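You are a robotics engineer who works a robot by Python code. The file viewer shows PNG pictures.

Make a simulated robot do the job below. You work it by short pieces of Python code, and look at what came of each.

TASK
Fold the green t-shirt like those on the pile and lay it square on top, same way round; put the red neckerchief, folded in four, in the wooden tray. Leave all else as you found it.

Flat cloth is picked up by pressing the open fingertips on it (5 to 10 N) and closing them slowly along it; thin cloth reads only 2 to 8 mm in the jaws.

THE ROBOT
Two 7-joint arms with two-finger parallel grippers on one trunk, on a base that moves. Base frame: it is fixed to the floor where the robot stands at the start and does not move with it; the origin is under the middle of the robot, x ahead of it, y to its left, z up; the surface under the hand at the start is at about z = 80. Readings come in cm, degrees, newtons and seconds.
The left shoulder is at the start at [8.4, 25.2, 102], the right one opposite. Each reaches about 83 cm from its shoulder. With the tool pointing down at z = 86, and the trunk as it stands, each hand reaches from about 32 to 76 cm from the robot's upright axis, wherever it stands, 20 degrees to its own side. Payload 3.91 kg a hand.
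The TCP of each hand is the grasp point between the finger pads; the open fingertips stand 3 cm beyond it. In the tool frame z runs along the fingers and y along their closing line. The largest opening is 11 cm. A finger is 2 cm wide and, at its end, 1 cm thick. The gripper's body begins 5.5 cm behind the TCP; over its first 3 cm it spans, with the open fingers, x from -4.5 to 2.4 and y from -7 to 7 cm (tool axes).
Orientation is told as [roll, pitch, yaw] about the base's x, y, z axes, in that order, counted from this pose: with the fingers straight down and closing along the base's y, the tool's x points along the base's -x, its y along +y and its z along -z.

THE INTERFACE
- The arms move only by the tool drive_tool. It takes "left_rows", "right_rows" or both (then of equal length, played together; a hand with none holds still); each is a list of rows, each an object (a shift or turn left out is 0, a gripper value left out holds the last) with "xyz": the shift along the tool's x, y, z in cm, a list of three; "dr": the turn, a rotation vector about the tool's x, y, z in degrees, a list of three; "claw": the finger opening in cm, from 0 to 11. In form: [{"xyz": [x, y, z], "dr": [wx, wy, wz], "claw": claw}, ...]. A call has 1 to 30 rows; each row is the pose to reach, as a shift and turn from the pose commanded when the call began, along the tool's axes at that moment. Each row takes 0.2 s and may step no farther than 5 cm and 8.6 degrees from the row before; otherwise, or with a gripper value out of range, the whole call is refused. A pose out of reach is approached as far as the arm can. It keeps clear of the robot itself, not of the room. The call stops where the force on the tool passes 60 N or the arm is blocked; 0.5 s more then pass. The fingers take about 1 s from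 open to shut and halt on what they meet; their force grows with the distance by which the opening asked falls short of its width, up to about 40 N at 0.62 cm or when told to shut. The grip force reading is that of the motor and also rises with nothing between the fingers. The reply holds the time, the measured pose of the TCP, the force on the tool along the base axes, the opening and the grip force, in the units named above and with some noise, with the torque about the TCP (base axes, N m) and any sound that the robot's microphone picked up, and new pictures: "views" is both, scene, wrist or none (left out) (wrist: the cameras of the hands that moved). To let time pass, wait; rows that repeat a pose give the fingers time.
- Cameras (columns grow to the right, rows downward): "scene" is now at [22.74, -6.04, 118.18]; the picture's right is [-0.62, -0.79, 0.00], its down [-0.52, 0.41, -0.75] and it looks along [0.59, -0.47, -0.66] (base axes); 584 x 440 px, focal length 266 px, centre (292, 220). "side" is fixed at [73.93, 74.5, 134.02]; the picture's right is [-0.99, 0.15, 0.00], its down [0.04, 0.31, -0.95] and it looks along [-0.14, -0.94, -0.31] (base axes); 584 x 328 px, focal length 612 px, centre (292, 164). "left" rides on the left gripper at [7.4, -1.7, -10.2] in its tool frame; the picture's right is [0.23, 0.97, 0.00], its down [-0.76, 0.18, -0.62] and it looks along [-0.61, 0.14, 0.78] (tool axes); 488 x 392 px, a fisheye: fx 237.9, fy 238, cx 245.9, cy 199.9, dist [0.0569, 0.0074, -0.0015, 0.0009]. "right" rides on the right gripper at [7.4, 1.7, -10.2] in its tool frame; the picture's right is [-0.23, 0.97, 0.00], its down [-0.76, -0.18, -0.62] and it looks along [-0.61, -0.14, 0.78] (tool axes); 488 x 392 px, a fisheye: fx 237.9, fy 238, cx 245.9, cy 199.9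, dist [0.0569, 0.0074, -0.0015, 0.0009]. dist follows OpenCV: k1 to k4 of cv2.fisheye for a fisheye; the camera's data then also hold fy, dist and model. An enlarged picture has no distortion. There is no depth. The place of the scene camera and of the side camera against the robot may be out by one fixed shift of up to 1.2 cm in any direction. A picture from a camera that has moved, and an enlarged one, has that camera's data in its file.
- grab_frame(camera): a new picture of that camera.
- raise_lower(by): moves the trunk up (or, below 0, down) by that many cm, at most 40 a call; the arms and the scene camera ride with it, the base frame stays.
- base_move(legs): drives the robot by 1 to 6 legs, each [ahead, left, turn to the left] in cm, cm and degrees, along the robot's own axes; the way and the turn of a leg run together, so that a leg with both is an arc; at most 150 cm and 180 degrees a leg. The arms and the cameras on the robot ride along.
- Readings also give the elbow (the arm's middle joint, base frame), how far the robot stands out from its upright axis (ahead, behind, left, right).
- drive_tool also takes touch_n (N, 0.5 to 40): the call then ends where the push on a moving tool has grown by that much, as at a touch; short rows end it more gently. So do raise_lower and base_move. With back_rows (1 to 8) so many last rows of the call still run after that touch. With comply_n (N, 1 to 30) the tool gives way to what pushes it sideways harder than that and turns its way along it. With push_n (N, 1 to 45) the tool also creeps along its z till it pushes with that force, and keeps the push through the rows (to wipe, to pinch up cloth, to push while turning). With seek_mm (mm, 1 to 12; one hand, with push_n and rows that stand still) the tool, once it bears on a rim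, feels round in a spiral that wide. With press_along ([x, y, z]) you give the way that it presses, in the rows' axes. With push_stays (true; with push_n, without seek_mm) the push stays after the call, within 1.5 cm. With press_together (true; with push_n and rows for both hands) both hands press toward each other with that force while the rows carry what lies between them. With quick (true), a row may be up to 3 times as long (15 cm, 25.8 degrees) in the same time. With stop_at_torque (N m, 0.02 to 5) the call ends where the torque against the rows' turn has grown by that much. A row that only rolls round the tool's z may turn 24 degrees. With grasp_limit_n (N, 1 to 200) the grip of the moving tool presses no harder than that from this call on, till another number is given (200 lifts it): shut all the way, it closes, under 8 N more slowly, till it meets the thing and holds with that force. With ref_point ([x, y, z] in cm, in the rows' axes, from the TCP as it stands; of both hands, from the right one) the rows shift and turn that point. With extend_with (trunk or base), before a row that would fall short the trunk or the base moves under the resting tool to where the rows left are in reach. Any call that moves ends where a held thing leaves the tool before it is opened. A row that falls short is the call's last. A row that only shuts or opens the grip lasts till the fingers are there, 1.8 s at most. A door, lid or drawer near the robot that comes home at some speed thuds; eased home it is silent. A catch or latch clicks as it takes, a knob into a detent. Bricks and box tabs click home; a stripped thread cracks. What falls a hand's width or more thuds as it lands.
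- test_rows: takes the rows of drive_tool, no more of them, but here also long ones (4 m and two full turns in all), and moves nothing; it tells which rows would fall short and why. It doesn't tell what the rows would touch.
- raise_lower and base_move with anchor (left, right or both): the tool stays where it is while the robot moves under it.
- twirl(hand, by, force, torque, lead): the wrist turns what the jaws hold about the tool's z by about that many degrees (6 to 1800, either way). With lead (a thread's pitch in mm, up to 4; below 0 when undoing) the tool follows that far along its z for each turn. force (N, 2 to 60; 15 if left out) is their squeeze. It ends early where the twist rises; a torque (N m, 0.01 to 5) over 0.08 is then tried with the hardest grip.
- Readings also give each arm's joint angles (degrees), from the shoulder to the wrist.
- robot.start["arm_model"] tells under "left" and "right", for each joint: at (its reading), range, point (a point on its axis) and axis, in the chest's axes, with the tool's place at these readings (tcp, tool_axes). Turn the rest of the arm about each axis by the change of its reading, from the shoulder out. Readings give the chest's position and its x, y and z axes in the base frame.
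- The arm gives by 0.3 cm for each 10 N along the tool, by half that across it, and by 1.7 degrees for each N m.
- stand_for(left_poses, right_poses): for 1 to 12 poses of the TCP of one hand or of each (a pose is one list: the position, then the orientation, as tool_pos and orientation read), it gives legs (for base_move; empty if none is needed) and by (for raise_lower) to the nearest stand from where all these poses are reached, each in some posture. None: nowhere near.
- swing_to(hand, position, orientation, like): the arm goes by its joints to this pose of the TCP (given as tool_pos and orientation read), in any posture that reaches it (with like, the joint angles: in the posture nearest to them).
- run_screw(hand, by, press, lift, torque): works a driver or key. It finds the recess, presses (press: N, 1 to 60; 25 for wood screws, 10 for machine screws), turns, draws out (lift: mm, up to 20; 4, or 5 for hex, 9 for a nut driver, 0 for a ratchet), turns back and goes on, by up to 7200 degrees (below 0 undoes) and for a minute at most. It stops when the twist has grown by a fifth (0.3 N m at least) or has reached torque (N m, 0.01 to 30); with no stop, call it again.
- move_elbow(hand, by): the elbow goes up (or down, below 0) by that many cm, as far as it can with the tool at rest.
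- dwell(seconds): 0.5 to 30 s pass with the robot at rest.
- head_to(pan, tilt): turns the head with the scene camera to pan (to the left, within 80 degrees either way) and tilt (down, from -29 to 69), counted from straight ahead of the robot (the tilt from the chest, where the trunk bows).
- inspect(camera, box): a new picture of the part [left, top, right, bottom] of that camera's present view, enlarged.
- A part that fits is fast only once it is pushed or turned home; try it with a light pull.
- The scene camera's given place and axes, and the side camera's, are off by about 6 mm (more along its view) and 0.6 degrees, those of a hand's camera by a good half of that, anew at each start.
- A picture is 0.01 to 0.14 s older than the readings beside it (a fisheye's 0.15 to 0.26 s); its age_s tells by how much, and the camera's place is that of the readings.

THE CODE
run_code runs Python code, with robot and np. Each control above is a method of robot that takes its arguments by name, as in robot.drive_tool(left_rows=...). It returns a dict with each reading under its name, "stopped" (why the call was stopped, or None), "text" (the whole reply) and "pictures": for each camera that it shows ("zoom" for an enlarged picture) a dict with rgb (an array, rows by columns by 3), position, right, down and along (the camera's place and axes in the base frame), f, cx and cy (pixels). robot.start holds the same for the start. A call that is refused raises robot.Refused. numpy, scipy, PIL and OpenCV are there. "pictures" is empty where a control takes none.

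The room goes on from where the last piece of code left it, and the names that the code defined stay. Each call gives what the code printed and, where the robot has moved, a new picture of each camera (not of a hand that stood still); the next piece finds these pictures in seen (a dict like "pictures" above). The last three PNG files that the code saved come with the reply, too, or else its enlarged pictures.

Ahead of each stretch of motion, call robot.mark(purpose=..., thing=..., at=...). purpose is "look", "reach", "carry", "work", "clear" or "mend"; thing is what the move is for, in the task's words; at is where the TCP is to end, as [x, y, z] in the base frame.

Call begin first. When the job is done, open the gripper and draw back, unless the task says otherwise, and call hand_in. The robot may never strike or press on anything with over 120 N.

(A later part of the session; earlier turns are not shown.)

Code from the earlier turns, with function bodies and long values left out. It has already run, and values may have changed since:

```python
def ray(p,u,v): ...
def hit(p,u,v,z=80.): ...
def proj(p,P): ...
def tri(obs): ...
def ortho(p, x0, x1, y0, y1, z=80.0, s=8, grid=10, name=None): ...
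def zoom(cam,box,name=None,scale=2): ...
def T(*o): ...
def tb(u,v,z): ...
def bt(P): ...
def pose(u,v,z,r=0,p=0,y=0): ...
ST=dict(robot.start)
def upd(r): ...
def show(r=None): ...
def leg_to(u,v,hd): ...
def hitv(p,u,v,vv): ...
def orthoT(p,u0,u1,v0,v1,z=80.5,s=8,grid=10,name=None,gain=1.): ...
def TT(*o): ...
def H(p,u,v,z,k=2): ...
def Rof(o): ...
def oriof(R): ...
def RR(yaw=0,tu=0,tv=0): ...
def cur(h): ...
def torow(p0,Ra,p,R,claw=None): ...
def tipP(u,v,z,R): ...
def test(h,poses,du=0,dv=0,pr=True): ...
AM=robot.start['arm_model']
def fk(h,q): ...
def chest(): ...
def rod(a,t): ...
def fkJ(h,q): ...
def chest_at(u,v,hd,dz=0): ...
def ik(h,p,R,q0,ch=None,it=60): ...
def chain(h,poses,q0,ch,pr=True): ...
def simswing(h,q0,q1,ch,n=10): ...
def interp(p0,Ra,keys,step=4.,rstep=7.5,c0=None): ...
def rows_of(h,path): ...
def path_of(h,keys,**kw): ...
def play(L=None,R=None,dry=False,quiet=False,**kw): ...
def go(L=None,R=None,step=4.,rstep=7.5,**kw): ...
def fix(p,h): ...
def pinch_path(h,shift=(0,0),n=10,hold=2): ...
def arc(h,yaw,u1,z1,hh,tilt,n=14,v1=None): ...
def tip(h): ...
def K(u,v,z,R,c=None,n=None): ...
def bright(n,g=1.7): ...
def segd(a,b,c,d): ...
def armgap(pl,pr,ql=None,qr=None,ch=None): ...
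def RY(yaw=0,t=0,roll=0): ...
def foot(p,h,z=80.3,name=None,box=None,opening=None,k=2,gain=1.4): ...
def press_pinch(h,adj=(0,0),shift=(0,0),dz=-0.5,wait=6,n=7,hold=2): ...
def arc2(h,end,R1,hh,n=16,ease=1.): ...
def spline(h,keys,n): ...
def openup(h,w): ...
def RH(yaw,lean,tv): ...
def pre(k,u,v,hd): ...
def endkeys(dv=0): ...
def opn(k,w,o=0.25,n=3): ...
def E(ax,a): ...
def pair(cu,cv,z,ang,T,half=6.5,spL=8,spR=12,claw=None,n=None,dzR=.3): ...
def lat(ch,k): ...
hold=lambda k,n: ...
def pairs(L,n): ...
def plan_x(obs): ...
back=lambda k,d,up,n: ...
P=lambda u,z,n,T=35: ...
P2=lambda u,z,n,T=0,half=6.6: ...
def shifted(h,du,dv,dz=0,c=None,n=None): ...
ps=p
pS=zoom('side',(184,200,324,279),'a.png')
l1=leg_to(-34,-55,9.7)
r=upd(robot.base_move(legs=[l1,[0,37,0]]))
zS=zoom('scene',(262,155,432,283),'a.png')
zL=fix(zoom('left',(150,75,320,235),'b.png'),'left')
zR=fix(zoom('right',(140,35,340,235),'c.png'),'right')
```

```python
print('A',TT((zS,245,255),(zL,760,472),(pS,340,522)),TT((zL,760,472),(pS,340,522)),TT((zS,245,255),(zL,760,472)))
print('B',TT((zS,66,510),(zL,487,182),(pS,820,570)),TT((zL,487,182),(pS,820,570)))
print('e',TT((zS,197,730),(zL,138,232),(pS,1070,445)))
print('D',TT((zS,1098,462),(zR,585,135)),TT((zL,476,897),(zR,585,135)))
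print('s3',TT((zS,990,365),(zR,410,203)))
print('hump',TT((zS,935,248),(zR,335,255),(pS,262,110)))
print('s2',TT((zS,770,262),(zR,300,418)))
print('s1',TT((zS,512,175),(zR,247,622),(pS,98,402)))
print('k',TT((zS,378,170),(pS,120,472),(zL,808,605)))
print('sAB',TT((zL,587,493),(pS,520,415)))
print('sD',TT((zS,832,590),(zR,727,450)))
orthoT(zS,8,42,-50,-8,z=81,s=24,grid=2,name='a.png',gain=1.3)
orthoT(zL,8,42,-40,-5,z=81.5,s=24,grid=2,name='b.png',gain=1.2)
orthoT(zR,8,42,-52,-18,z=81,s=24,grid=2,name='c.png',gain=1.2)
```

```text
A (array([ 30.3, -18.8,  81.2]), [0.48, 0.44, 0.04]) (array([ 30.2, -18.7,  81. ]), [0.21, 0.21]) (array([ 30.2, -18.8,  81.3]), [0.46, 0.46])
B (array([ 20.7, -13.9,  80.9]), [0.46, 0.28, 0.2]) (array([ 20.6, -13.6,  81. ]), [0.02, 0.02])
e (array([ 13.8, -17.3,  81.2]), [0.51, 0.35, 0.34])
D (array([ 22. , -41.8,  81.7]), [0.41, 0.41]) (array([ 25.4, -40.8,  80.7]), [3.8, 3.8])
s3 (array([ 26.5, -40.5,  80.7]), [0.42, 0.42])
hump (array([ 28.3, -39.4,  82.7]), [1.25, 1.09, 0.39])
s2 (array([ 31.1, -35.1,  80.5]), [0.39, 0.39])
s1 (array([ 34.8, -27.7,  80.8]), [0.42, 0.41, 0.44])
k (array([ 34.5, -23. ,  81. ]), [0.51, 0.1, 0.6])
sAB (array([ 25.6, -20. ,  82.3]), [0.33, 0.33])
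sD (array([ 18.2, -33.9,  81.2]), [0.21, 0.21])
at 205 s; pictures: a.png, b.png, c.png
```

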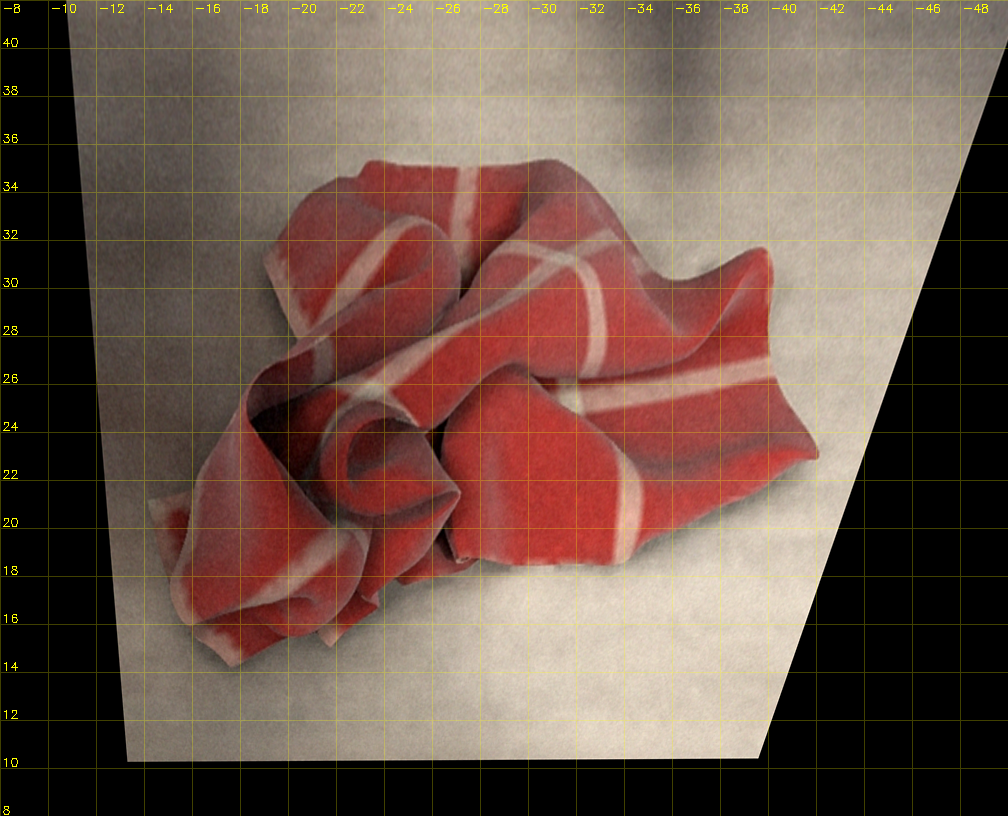

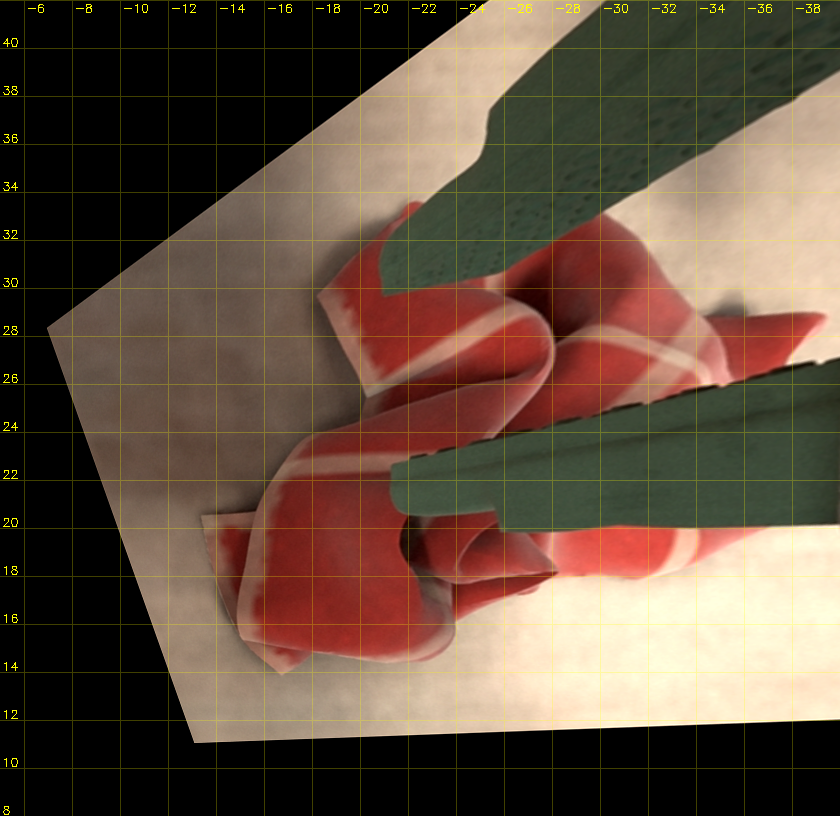

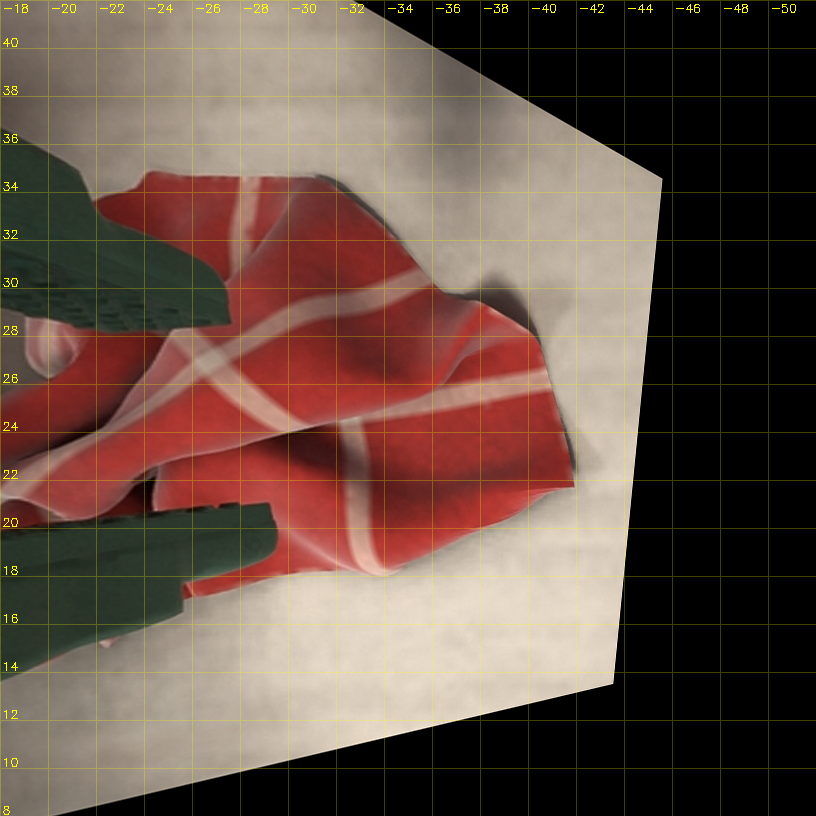

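```python
z1=zoom('side',(185,222,275,273),'a.png');bright('a.png',1.7)
z2=zoom('scene',(345,178,432,244),'b.png');bright('b.png',1.4)
z3=zoom('scene',(285,165,372,231),'c.png');bright('c.png',1.6)
print('cross',TT((zS,665,257),(zR,465,650),(pS,447,140)))
print('cross2',TT((zS,700,392),(zR,510,500)))
print('cross3',TT((zS,400,385),(zR,625,815)))
```

```text
cross (array([ 25.6, -30. ,  85.4]), [0.43, 0.36, 0.52])
cross2 (array([ 25.1, -32.1,  80.8]), [0.6, 0.6])
cross3 (array([ 21.3, -22.7,  85.5]), [0.13, 0.13])
at 205 s; pictures: a.png, b.png, c.png
```

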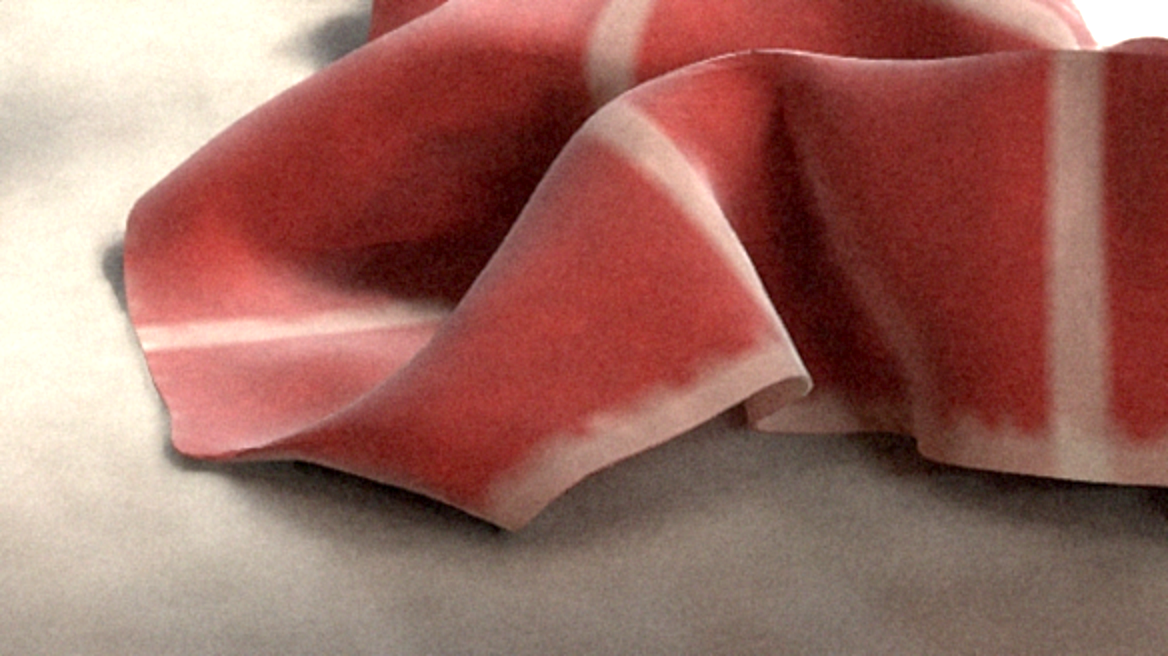

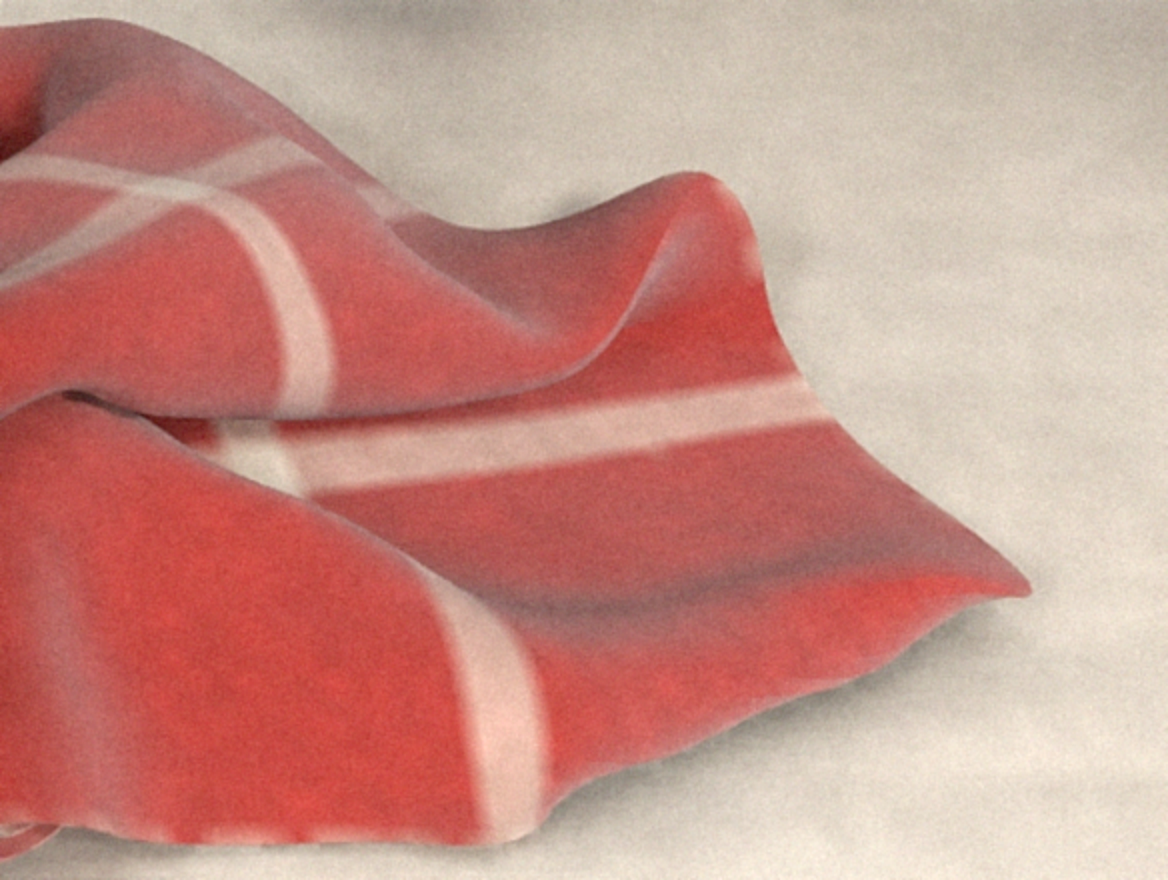

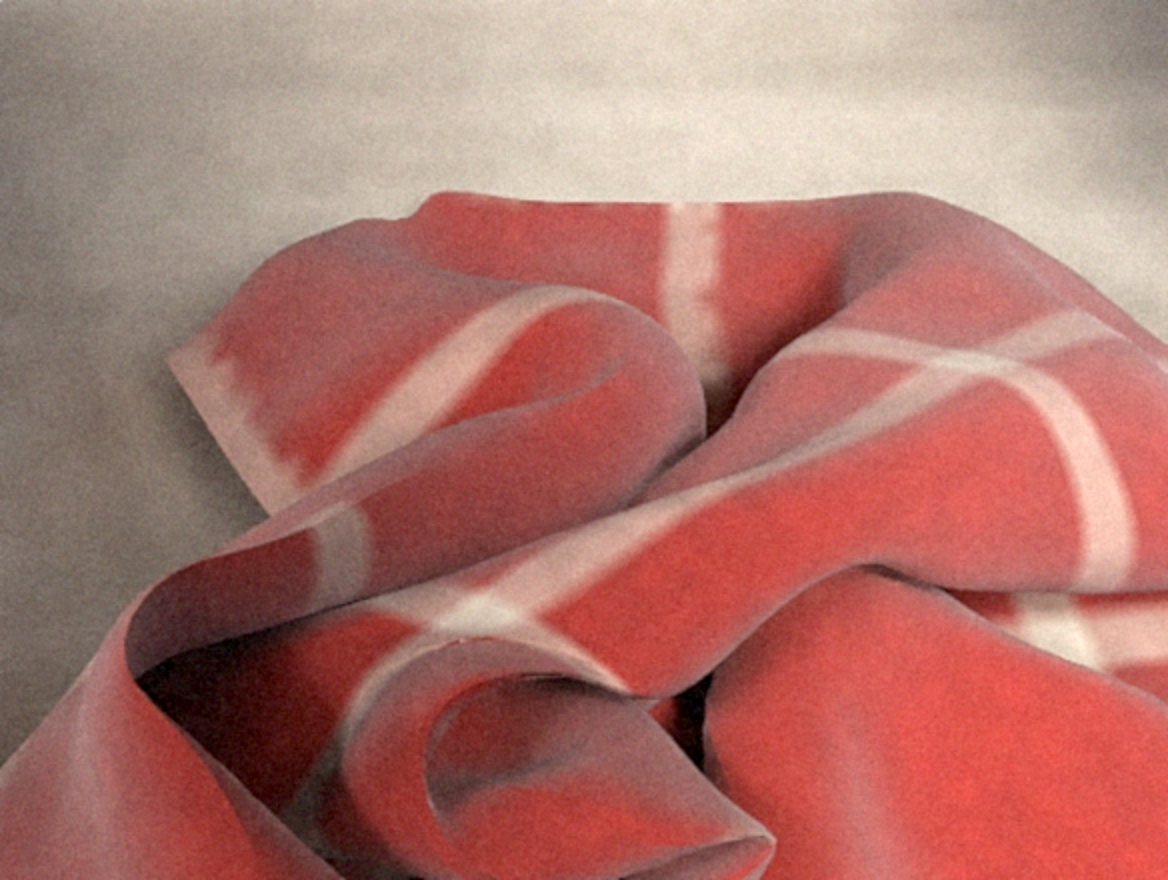

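```python
RLg=RR(-90);RRg=RR(16)
kL=K(32.9,-25,86,RLg,2.5);kR=K(22.5,-39.9,85.5,RRg,2.7)
PL=spline('left',[K(30,-22,92.5,RR(-88,3,-3),2.6),kL],13);PR=spline('right',[kR],13)
r=play(PL,PR,dry=True)
armgap(K(32.9,-25,80.2,RLg),K(22.5,-39.9,80.4,RRg))
r=go([kL,K(32.9,-25,80,RLg)],[kR,K(22.5,-39.9,80,RRg)],dry=True)
```

```text
13 rows: left hand would fall short: row 10, 11, 12, 13 (row 10: the arm would meet the robot's body; short by 1.9 cm and 1.0 degrees; no clear posture reaches the last pose from here; it does with the base 10.0 cm ahead and 0.0 to the left; it does with the tool turned by [5.0, -30.0, 0.0] degrees about the base axes; with extend_with the robot looks for a place from which the rows are in reach)
err 3.2 0.0 [123. -21. -90.  12.  89. -86. -55.] [129.  41. -98.  94.  94. -85.  37.] fore-fore 20.5 foreL-handR 20.5 handL-foreR 20.4 hand-hand 18.2
13 rows: left hand would fall short: row 5, 6, 7, 8, 9, 10, 11, 12, 13 (row 5: the arm would meet the robot's body; short by 0.6 cm and 0.0 degrees; no clear posture reaches the last pose from here; it does with the base 10.0 cm ahead and 0.0 to the left; it does with the tool turned by [5.0, -30.0, 0.0] degrees about the base axes; with extend_with the robot looks for a place from which the rows are in reach)
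at 205 s; pictures: scene, side
```

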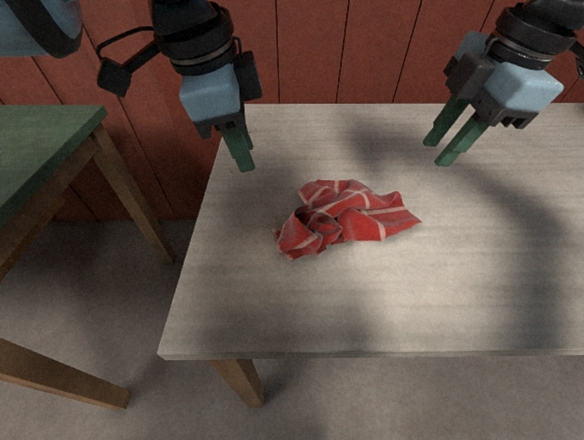

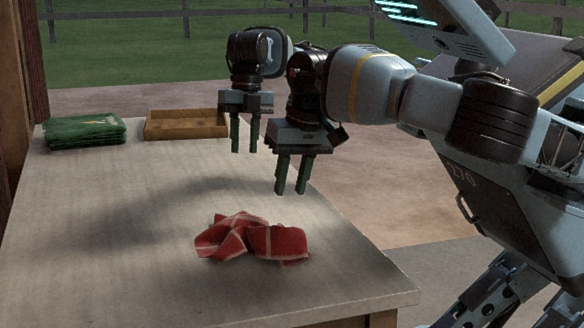

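```python
for b in [(-19,-44),(-22,-43),(-17,-44)]:
    ch=chest_at(*b,9.7);print(b)
    armgap(K(32.9,-25,80.2,RLg),K(22.5,-39.9,80.4,RRg),ch=ch)
    for cu,z,T in [(30,105,10),(40,120,30),(52,120,40),(52,117,25),(35,95,40),(16,81,45),(52,80.3,0)]:
        a,c=pair(cu,b[1],z,0,T,half=13.5,spL=0,spR=0);print(cu,z,T,end=' ');armgap(a,c,ch=ch)
print(AM['left']['range'],AM['right']['range'])
```

```text
(-19, -44)
err 0.0 0.0 [130.  41. -99. 104.  93. -84. -27.] [131.   8. -97. 105.  95. -82.  80.] fore-fore 18.2 foreL-handR 18.2 handL-foreR 18.2 hand-hand 18.2
30 105 10 err 0.0 0.0 [ 154.   32.  -86.  101.  110. -101.  -19.] [ 154.   34.  -86.  101.  110. -101.  -20.] fore-fore 27.0 foreL-handR 27.0 handL-foreR 27.0 hand-hand 27.0
40 120 30 err 0.0 0.0 [ 160.   22.  -78.   73.   91. -105.  -38.] [ 160.   22.  -78.   73.   91. -105.  -39.] fore-fore 27.0 foreL-handR 27.0 handL-foreR 27.0 hand-hand 27.0
52 120 40 err 0.0 0.0 [150.  11. -68.  51.  67. -95. -54.] [150.  12. -68.  51.  68. -96. -55.] fore-fore 27.0 foreL-handR 27.0 handL-foreR 27.0 hand-hand 27.0
52 117 25 err 0.1 0.1 [155.  -5. -75.  12.  76. -99. -73.] [155.  -5. -74.  11.  76. -99. -74.] fore-fore 27.0 foreL-handR 27.0 handL-foreR 27.0 hand-hand 27.0
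35 95 40 err 0.0 0.0 [140.  39. -90. 125.  66. -89.  -3.] [140.  40. -90. 125.  66. -88.  -4.] fore-fore 27.0 foreL-handR 27.0 handL-foreR 27.0 hand-hand 27.0
16 81 45 err 12.5 13.7 [ 146.   15. -125.  142.   45.  -99.   59.] [ 146.   19. -125.  142.   43. -100.   56.] fore-fore 19.2 foreL-handR 19.2 handL-foreR 19.2 hand-hand 19.2
52 80.3 0 err 0.0 0.0 [125.   1. -98.  25.  98. -88. -66.] [125.   2. -96.  27.  96. -88. -66.] fore-fore 27.0 foreL-handR 27.0 handL-foreR 27.0 hand-hand 27.0
(-22, -43)
err 0.0 0.0 [130.  36. -99.  97.  94. -84. -30.] [130.  10. -98. 100.  95. -82.  74.] fore-fore 18.2 foreL-handR 18.2 handL-foreR 18.2 hand-hand 18.2
30 105 10 err 0.0 0.0 [ 154.   30.  -88.   94.  108. -100.  -24.] [ 154.   31.  -88.   95.  108. -100.  -25.] fore-fore 27.0 foreL-handR 27.0 handL-foreR 27.0 hand-hand 27.0
40 120 30 err 0.0 0.0 [ 158.   18.  -78.   65.   88. -103.  -43.] [ 158.   19.  -78.   65.   88. -104.  -44.] fore-fore 27.0 foreL-handR 27.0 handL-foreR 27.0 hand-hand 27.0
52 120 40 err 0.0 0.0 [149.   3. -60.  35.  57. -93. -63.] [149.   4. -59.  35.  57. -94. -64.] fore-fore 27.0 foreL-handR 27.0 handL-foreR 27.0 hand-hand 27.0
52 117 25 err 1.9 1.9 [153.  -5. -66.  11.  67. -95. -74.] [153.  -5. -62.  11.  63. -95. -75.] fore-fore 27.9 foreL-handR 27.9 handL-foreR 27.9 hand-hand 27.0
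35 95 40 err 0.0 0.0 [139.  37. -90. 119.  65. -87.  -7.] [138.  39. -89. 120.  65. -87.  -9.] fore-fore 27.0 foreL-handR 27.0 handL-foreR 27.0 hand-hand 27.0
16 81 45 err 9.7 10.6 [ 142.   23. -123.  142.   41.  -98.   48.] [ 141.   27. -123.  142.   40.  -98.   45.] fore-fore 22.4 foreL-handR 22.4 handL-foreR 22.4 hand-hand 22.4
52 80.3 0 err 1.8 1.7 [124.  -5. -95.  11.  95. -86. -74.] [124.  -5. -91.  11.  91. -86. -75.] fore-fore 27.8 foreL-handR 27.8 handL-foreR 27.8 hand-hand 27.0
(-17, -44)
err 0.0 0.0 [131.  42. -99. 109.  93. -84. -24.] [131.   8. -97. 108.  94. -82.  83.] fore-fore 18.2 foreL-handR 18.2 handL-foreR 18.2 hand-hand 18.2
30 105 10 err 0.0 0.0 [ 155.   34.  -85.  105.  111. -101.  -16.] [ 155.   35.  -85.  105.  111. -101.  -17.] fore-fore 27.0 foreL-handR 27.0 handL-foreR 27.0 hand-hand 27.0
40 120 30 err 0.0 0.0 [ 160.   23.  -78.   78.   93. -106.  -34.] [ 161.   24.  -78.   78.   93. -106.  -35.] fore-fore 27.0 foreL-handR 27.0 handL-foreR 27.0 hand-hand 27.0
52 120 40 err 0.0 0.0 [151.  15. -71.  58.  71. -97. -49.] [151.  15. -71.  58.  71. -97. -50.] fore-fore 27.0 foreL-handR 27.0 handL-foreR 27.0 hand-hand 27.0
52 117 25 err 0.0 0.0 [ 155.    6.  -82.   36.   86. -100.  -60.] [ 155.    6.  -81.   36.   86. -100.  -61.] fore-fore 27.0 foreL-handR 27.0 handL-foreR 27.0 hand-hand 27.0
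35 95 40 err 0.0 0.0 [142.  39. -91. 129.  67. -90.   0.] [141.  41. -90. 129.  67. -90.  -1.] fore-fore 27.0 foreL-handR 27.0 handL-foreR 27.0 hand-hand 27.0
16 81 45 err 14.2 15.4 [ 149.   10. -126.  142.   48. -100.   67.] [ 148.   14. -126.  142.   46. -100.   64.] fore-fore 16.4 foreL-handR 16.4 handL-foreR 16.4 hand-hand 16.4
52 80.3 0 err 0.0 0.0 [127.   9. -99.  43.  98. -86. -57.] [127.  10. -98.  43.  97. -87. -57.] fore-fore 27.0 foreL-handR 27.0 handL-foreR 27.0 hand-hand 27.0
[[-66.0, 170.0], [-23.0, 147.0], [-147.0, 147.0], [2.0, 144.0], [-164.0, 164.0], [-115.0, 115.0], [-172.0, 172.0]] [[-66.0, 170.0], [-23.0, 147.0], [-147.0, 147.0], [2.0, 144.0], [-164.0, 164.0], [-115.0, 115.0], [-172.0, 172.0]]
at 205 s; pictures: none, as the robot has not moved
```

```python
armgap(K(32.9,-25,80.2,RLg),K(22.5,-39.9,80.4,RRg),ch=chest_at(-22,-46,9.7))
robot.mark(purpose='reach',thing='red neckerchief',at=[float(x) for x in kL[0]])
l1=leg_to(-33,-44,9.7)
r=upd(robot.base_move(legs=[l1,[11,-2,0]]));show(r)
PL=spline('left',[K(33,-27,92.5,RR(-89,2,-2),2.6),kL],12);PR=spline('right',[K(24,-43,91,RR(30,2,2),2.7),kR],14)
r=play(PL,PR,dry=True)
```

```text
err 0.0 0.0 [130.  40. -99.  98.  94. -84. -33.] [130.   4. -97.  95.  95. -83.  74.] fore-fore 18.2 foreL-handR 18.2 handL-foreR 18.2 hand-hand 18.2
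t 209.2 stopped None
left uvz [ 31.83 -39.19  98.77] ori [7.5, -10.4, -73.7] F [0.2, 0.5, 0.3] open 2.97 grip 0.0 q [147.0, 26.5, -95.6, 95.5, 106.0, -80.9, -13.7]
right uvz [ 33.38 -67.14  98.75] ori [-8.0, -9.7, 107.4] F [0.6, -0.2, -0.3] open 3.05 grip 0.1 q [138.5, 45.1, -85.2, 96.5, 103.0, -91.2, -43.8]
base uv [-22.2 -45.8] 9.7 chest [30.96, -63.71, 104.01] bow 33.6
14 rows: every row is in reach
at 209 s; pictures: scene, right, left, side
```

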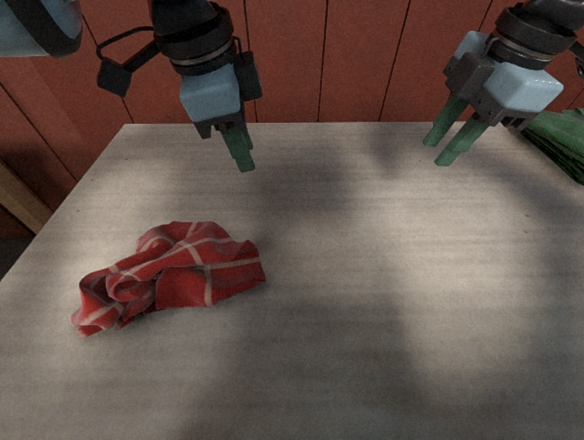

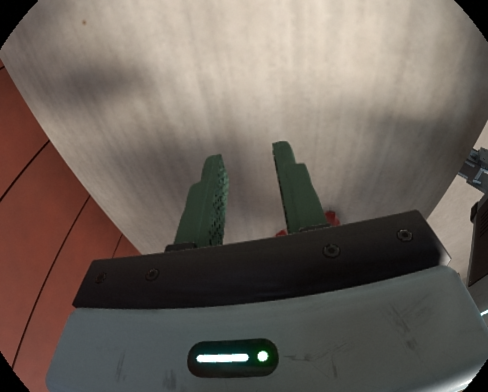

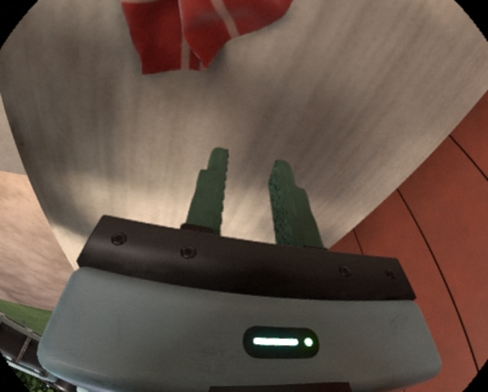

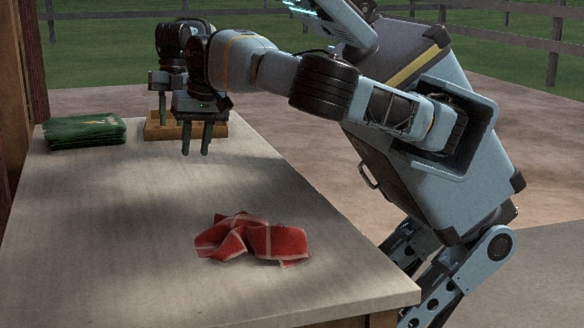

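```python
zS2=zoom('scene',(175,215,295,315),'a.png');bright('a.png',1.9)
zS3=zoom('scene',(55,240,185,345),'b.png');bright('b.png',2.2)
zL2=fix(zoom('left',(110,0,230,100),'c.png'),'left');bright('c.png',1.8)
```

```text
at 209 s; pictures: a.png, b.png, c.png
```

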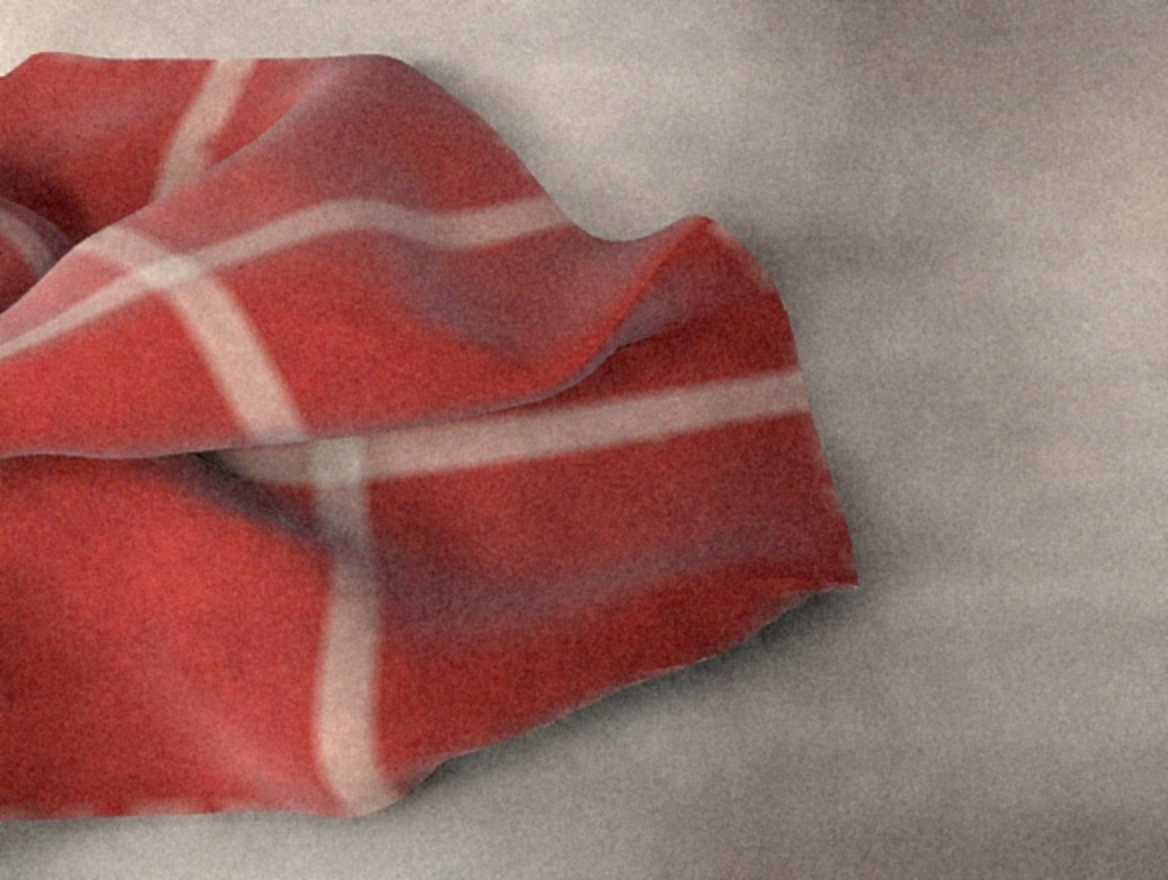

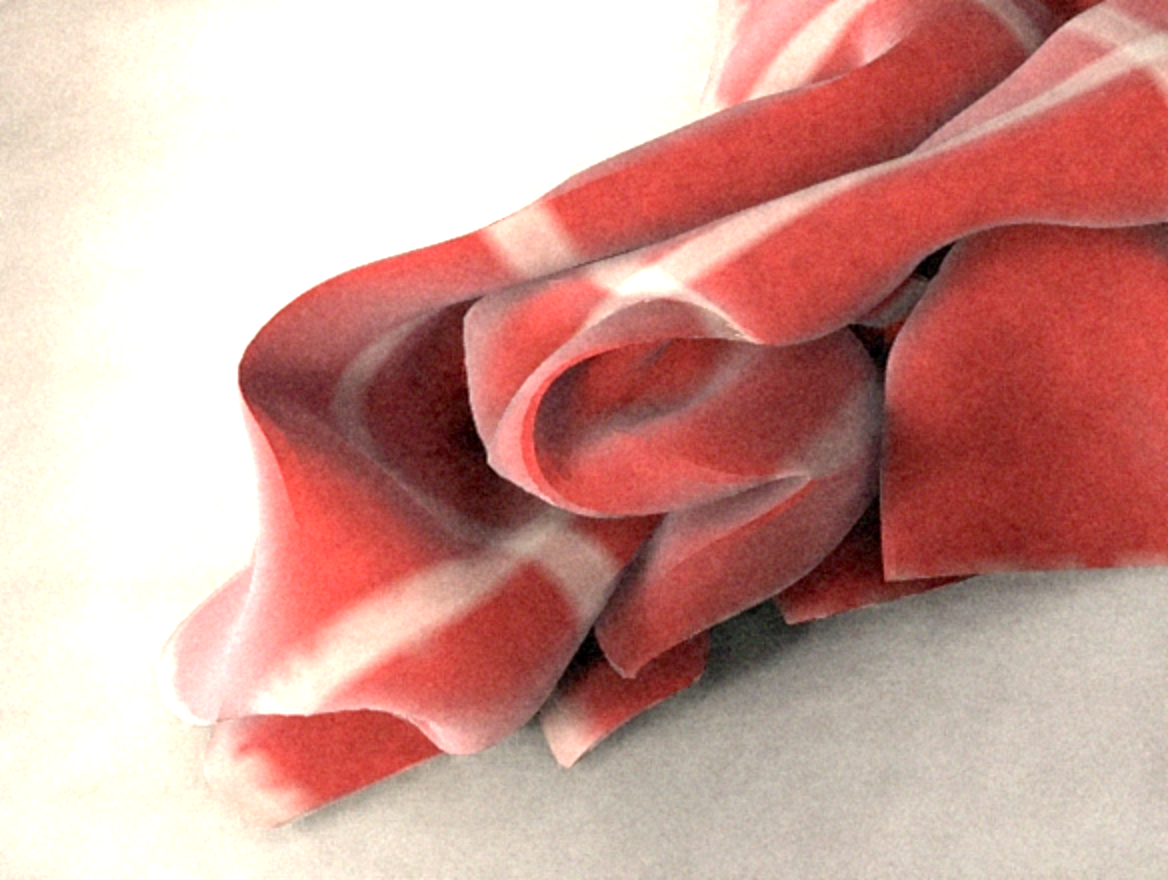

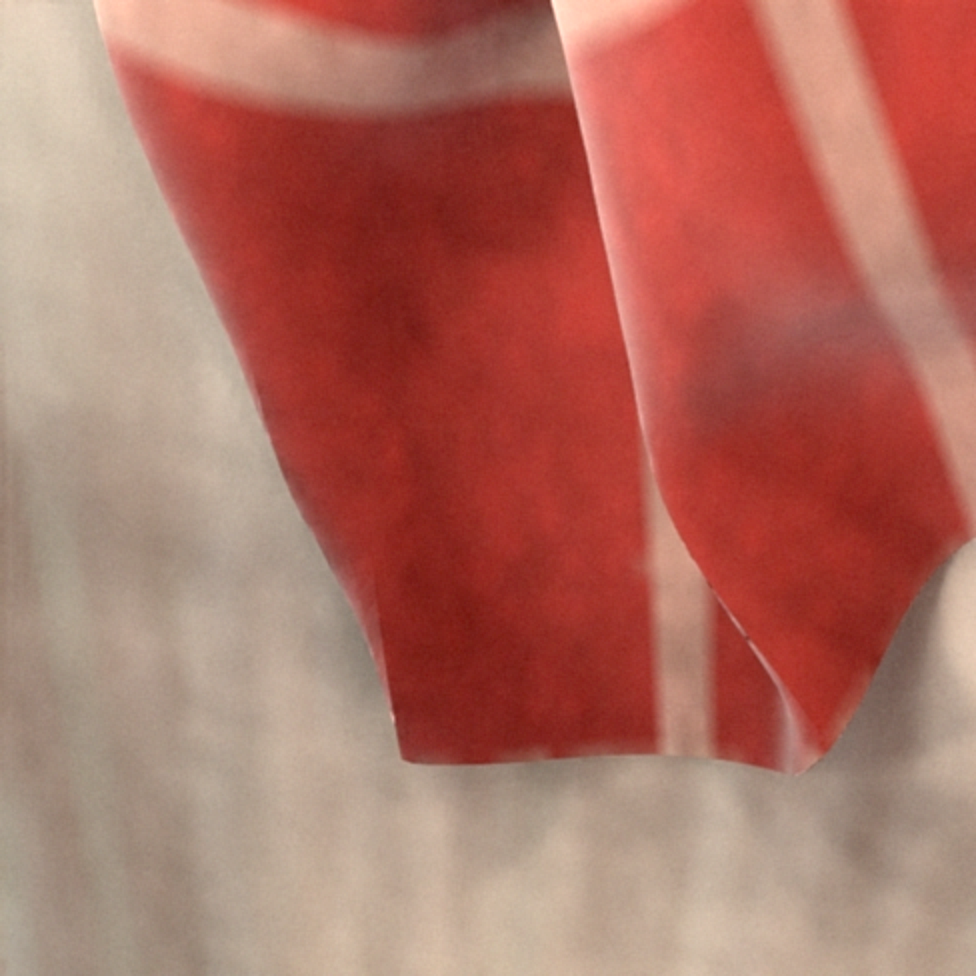

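```python
robot.mark(purpose='reach',thing='red neckerchief',at=[float(x) for x in kL[0]])
r=play(PL,PR)
zl=fix(zoom('left',(175,85,325,235)),'left');zr=fix(zoom('right',(170,85,320,235)),'right')
foot(zl,'left',80.6,'a.png',gain=1.2);foot(zr,'right',80.8,'b.png',gain=1.2)
zoom('side',(184,170,324,279),'c.png');bright('c.png',1.4)
```

```text
t 212.6 stopped None
left uvz [ 32.87 -24.99  89.02] ori [0.0, 0.0, -80.4] F [0.1, 0.3, 0.1] open 2.66 grip 0.1 q [139.1, 40.2, -102.2, 96.9, 101.1, -86.4, -34.9]
right uvz [ 22.49 -39.93  88.53] ori [-0.2, -0.1, 25.5] F [0.3, 0.1, 0.1] open 2.74 grip 0.1 q [138.8, 3.7, -98.0, 94.2, 104.1, -82.3, 72.6]
base uv [-22.2 -45.8] 9.7 chest [30.93, -63.72, 104.04] bow 33.6
TEXT ["left joints allow a turn about the tool's z of: [130.0, -210.0]", "right joints allow a turn about the tool's z of: [110.0, -240.0]"]
at 213 s; pictures: scene, right, left, side, a.png, b.png, c.png
```

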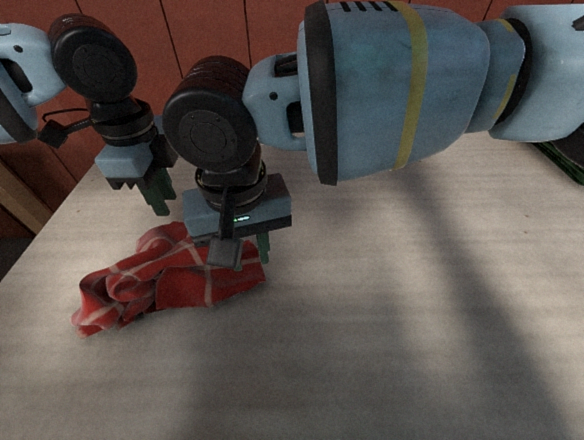

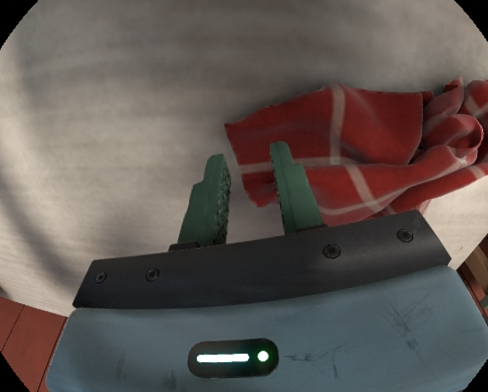

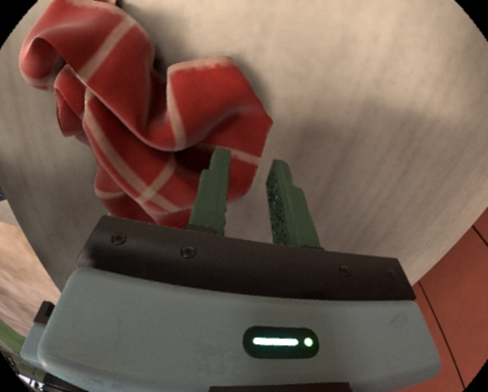

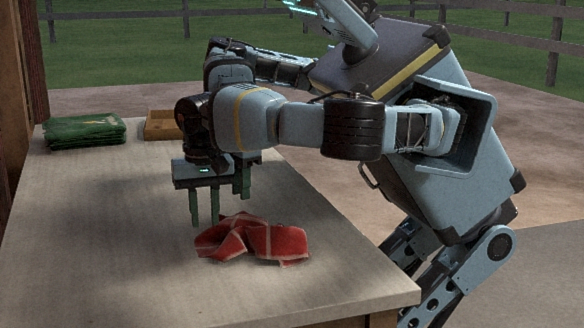

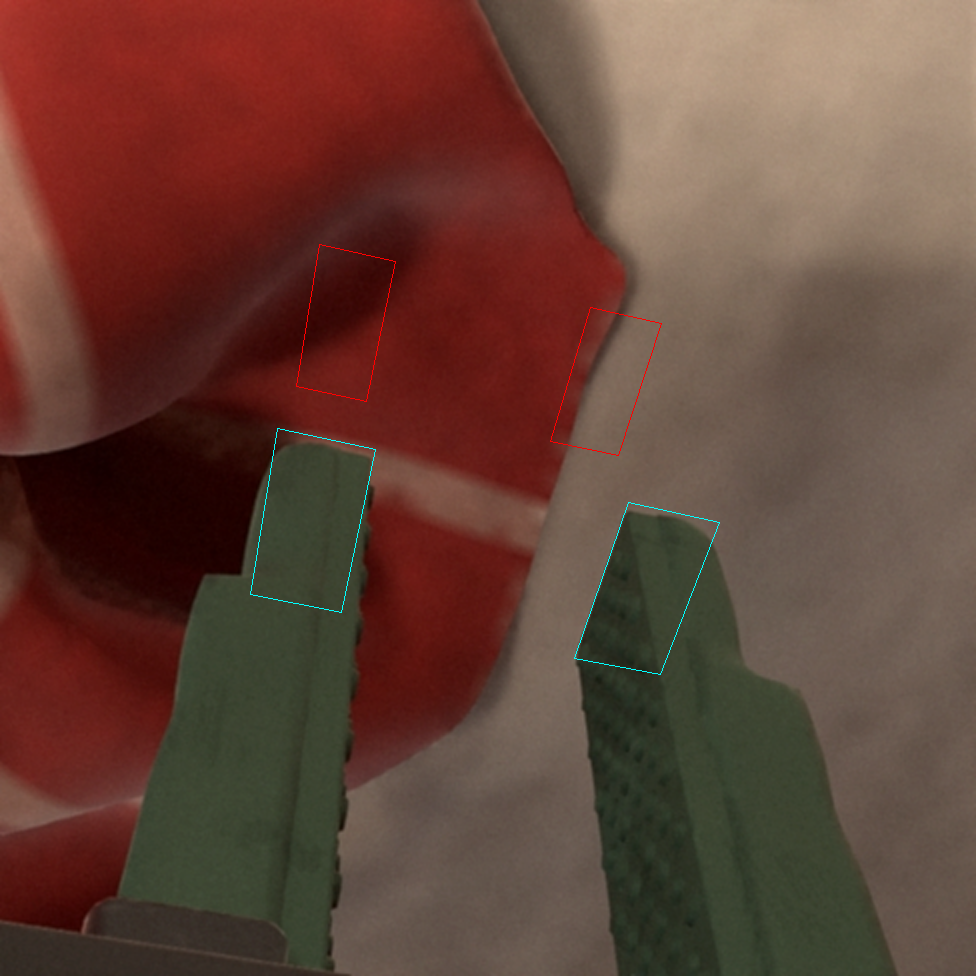

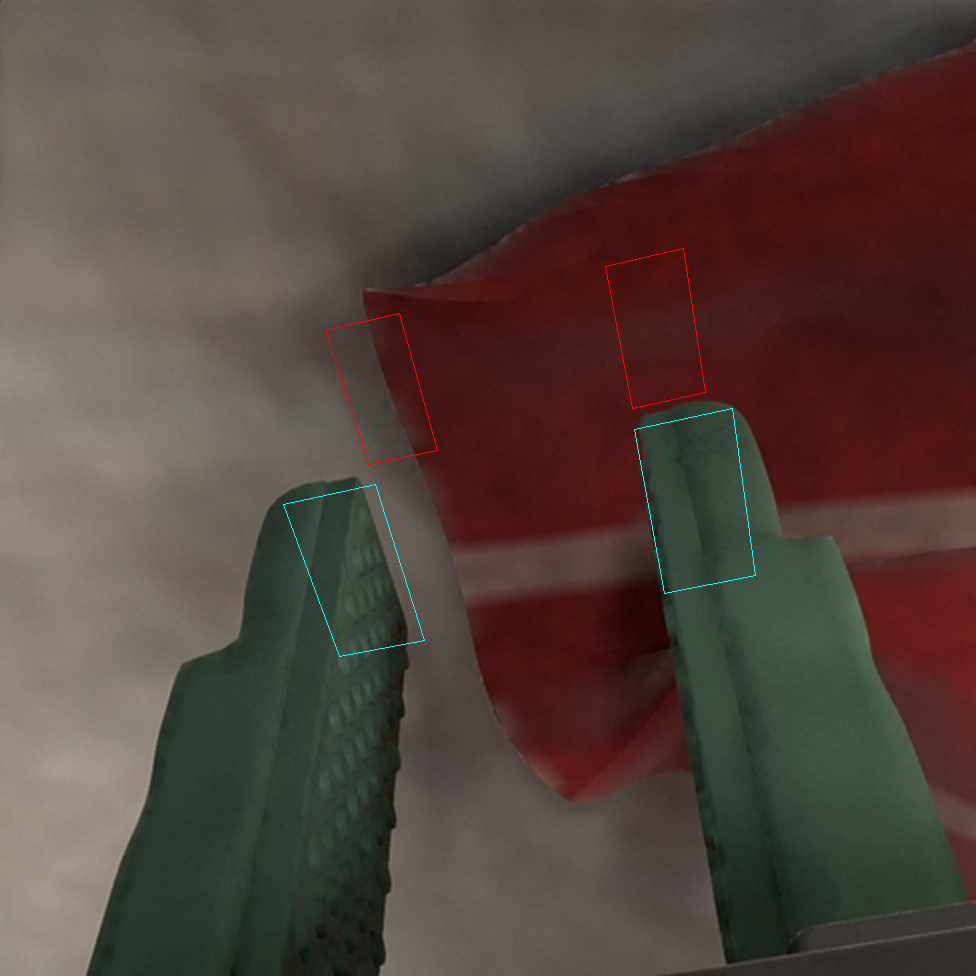

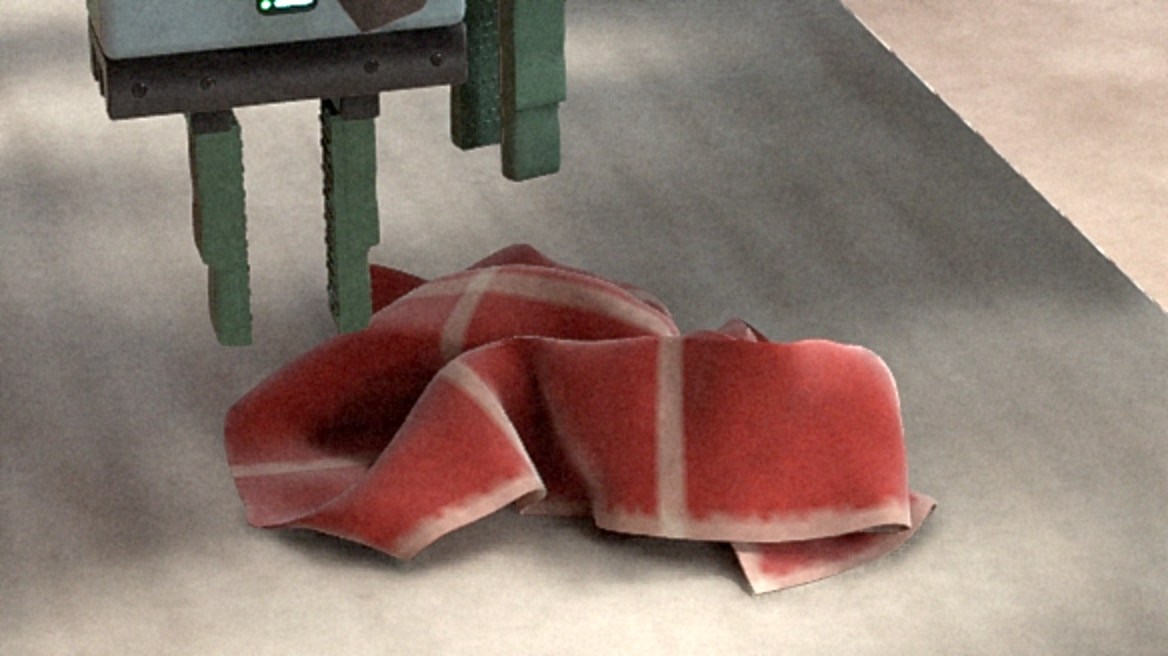

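```python
robot.mark(purpose='reach',thing='red neckerchief',at=[float(x) for x in tb(32.8,-24.8,83.2)])
r=go([K(32.8,-24.8,81.8,RLg,None,2),K(32.8,-24.8,80.8,RLg,None,1)],[K(22.5,-39.9,82.1,RRg,None,2),K(22.5,-39.9,81.1,RRg,None,1)],quiet=True)
r=play(press_pinch('left',shift=(-1.1,0)),press_pinch('right',shift=(-.3,1.05)),push_n=7)
zl=fix(zoom('left',(175,85,325,235),'a.png'),'left');zr=fix(zoom('right',(170,85,320,235),'b.png'),'right');bright('a.png',1.5);bright('b.png',1.7)
```

```text
TEXT ["left joints allow a turn about the tool's z of: [130.0, -210.0]", "right joints allow a turn about the tool's z of: [100.0, -240.0]"]
t 217.2 stopped None
left uvz [ 31.84 -24.82  83.02] ori [0.3, -0.2, -80.3] F [1.9, 0.5, 7.3] open 0.14 grip 23.4 q [134.1, 41.6, -105.2, 100.4, 95.8, -80.0, -32.6]
right uvz [ 22.22 -38.83  83.45] ori [0.1, 0.1, 25.6] F [0.6, -1.4, 6.3] open 0.14 grip 28.8 q [133.7, 1.4, -101.1, 93.2, 99.4, -78.8, 73.9]
base uv [-22.2 -45.8] 9.7 chest [30.89, -63.75, 104.08] bow 33.6
TEXT ["left joints allow a turn about the tool's z of: [140.0, -200.0]", "right joints allow a turn about the tool's z of: [100.0, -240.0]"]
at 217 s; pictures: scene, right, left, side, a.png, b.png
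```

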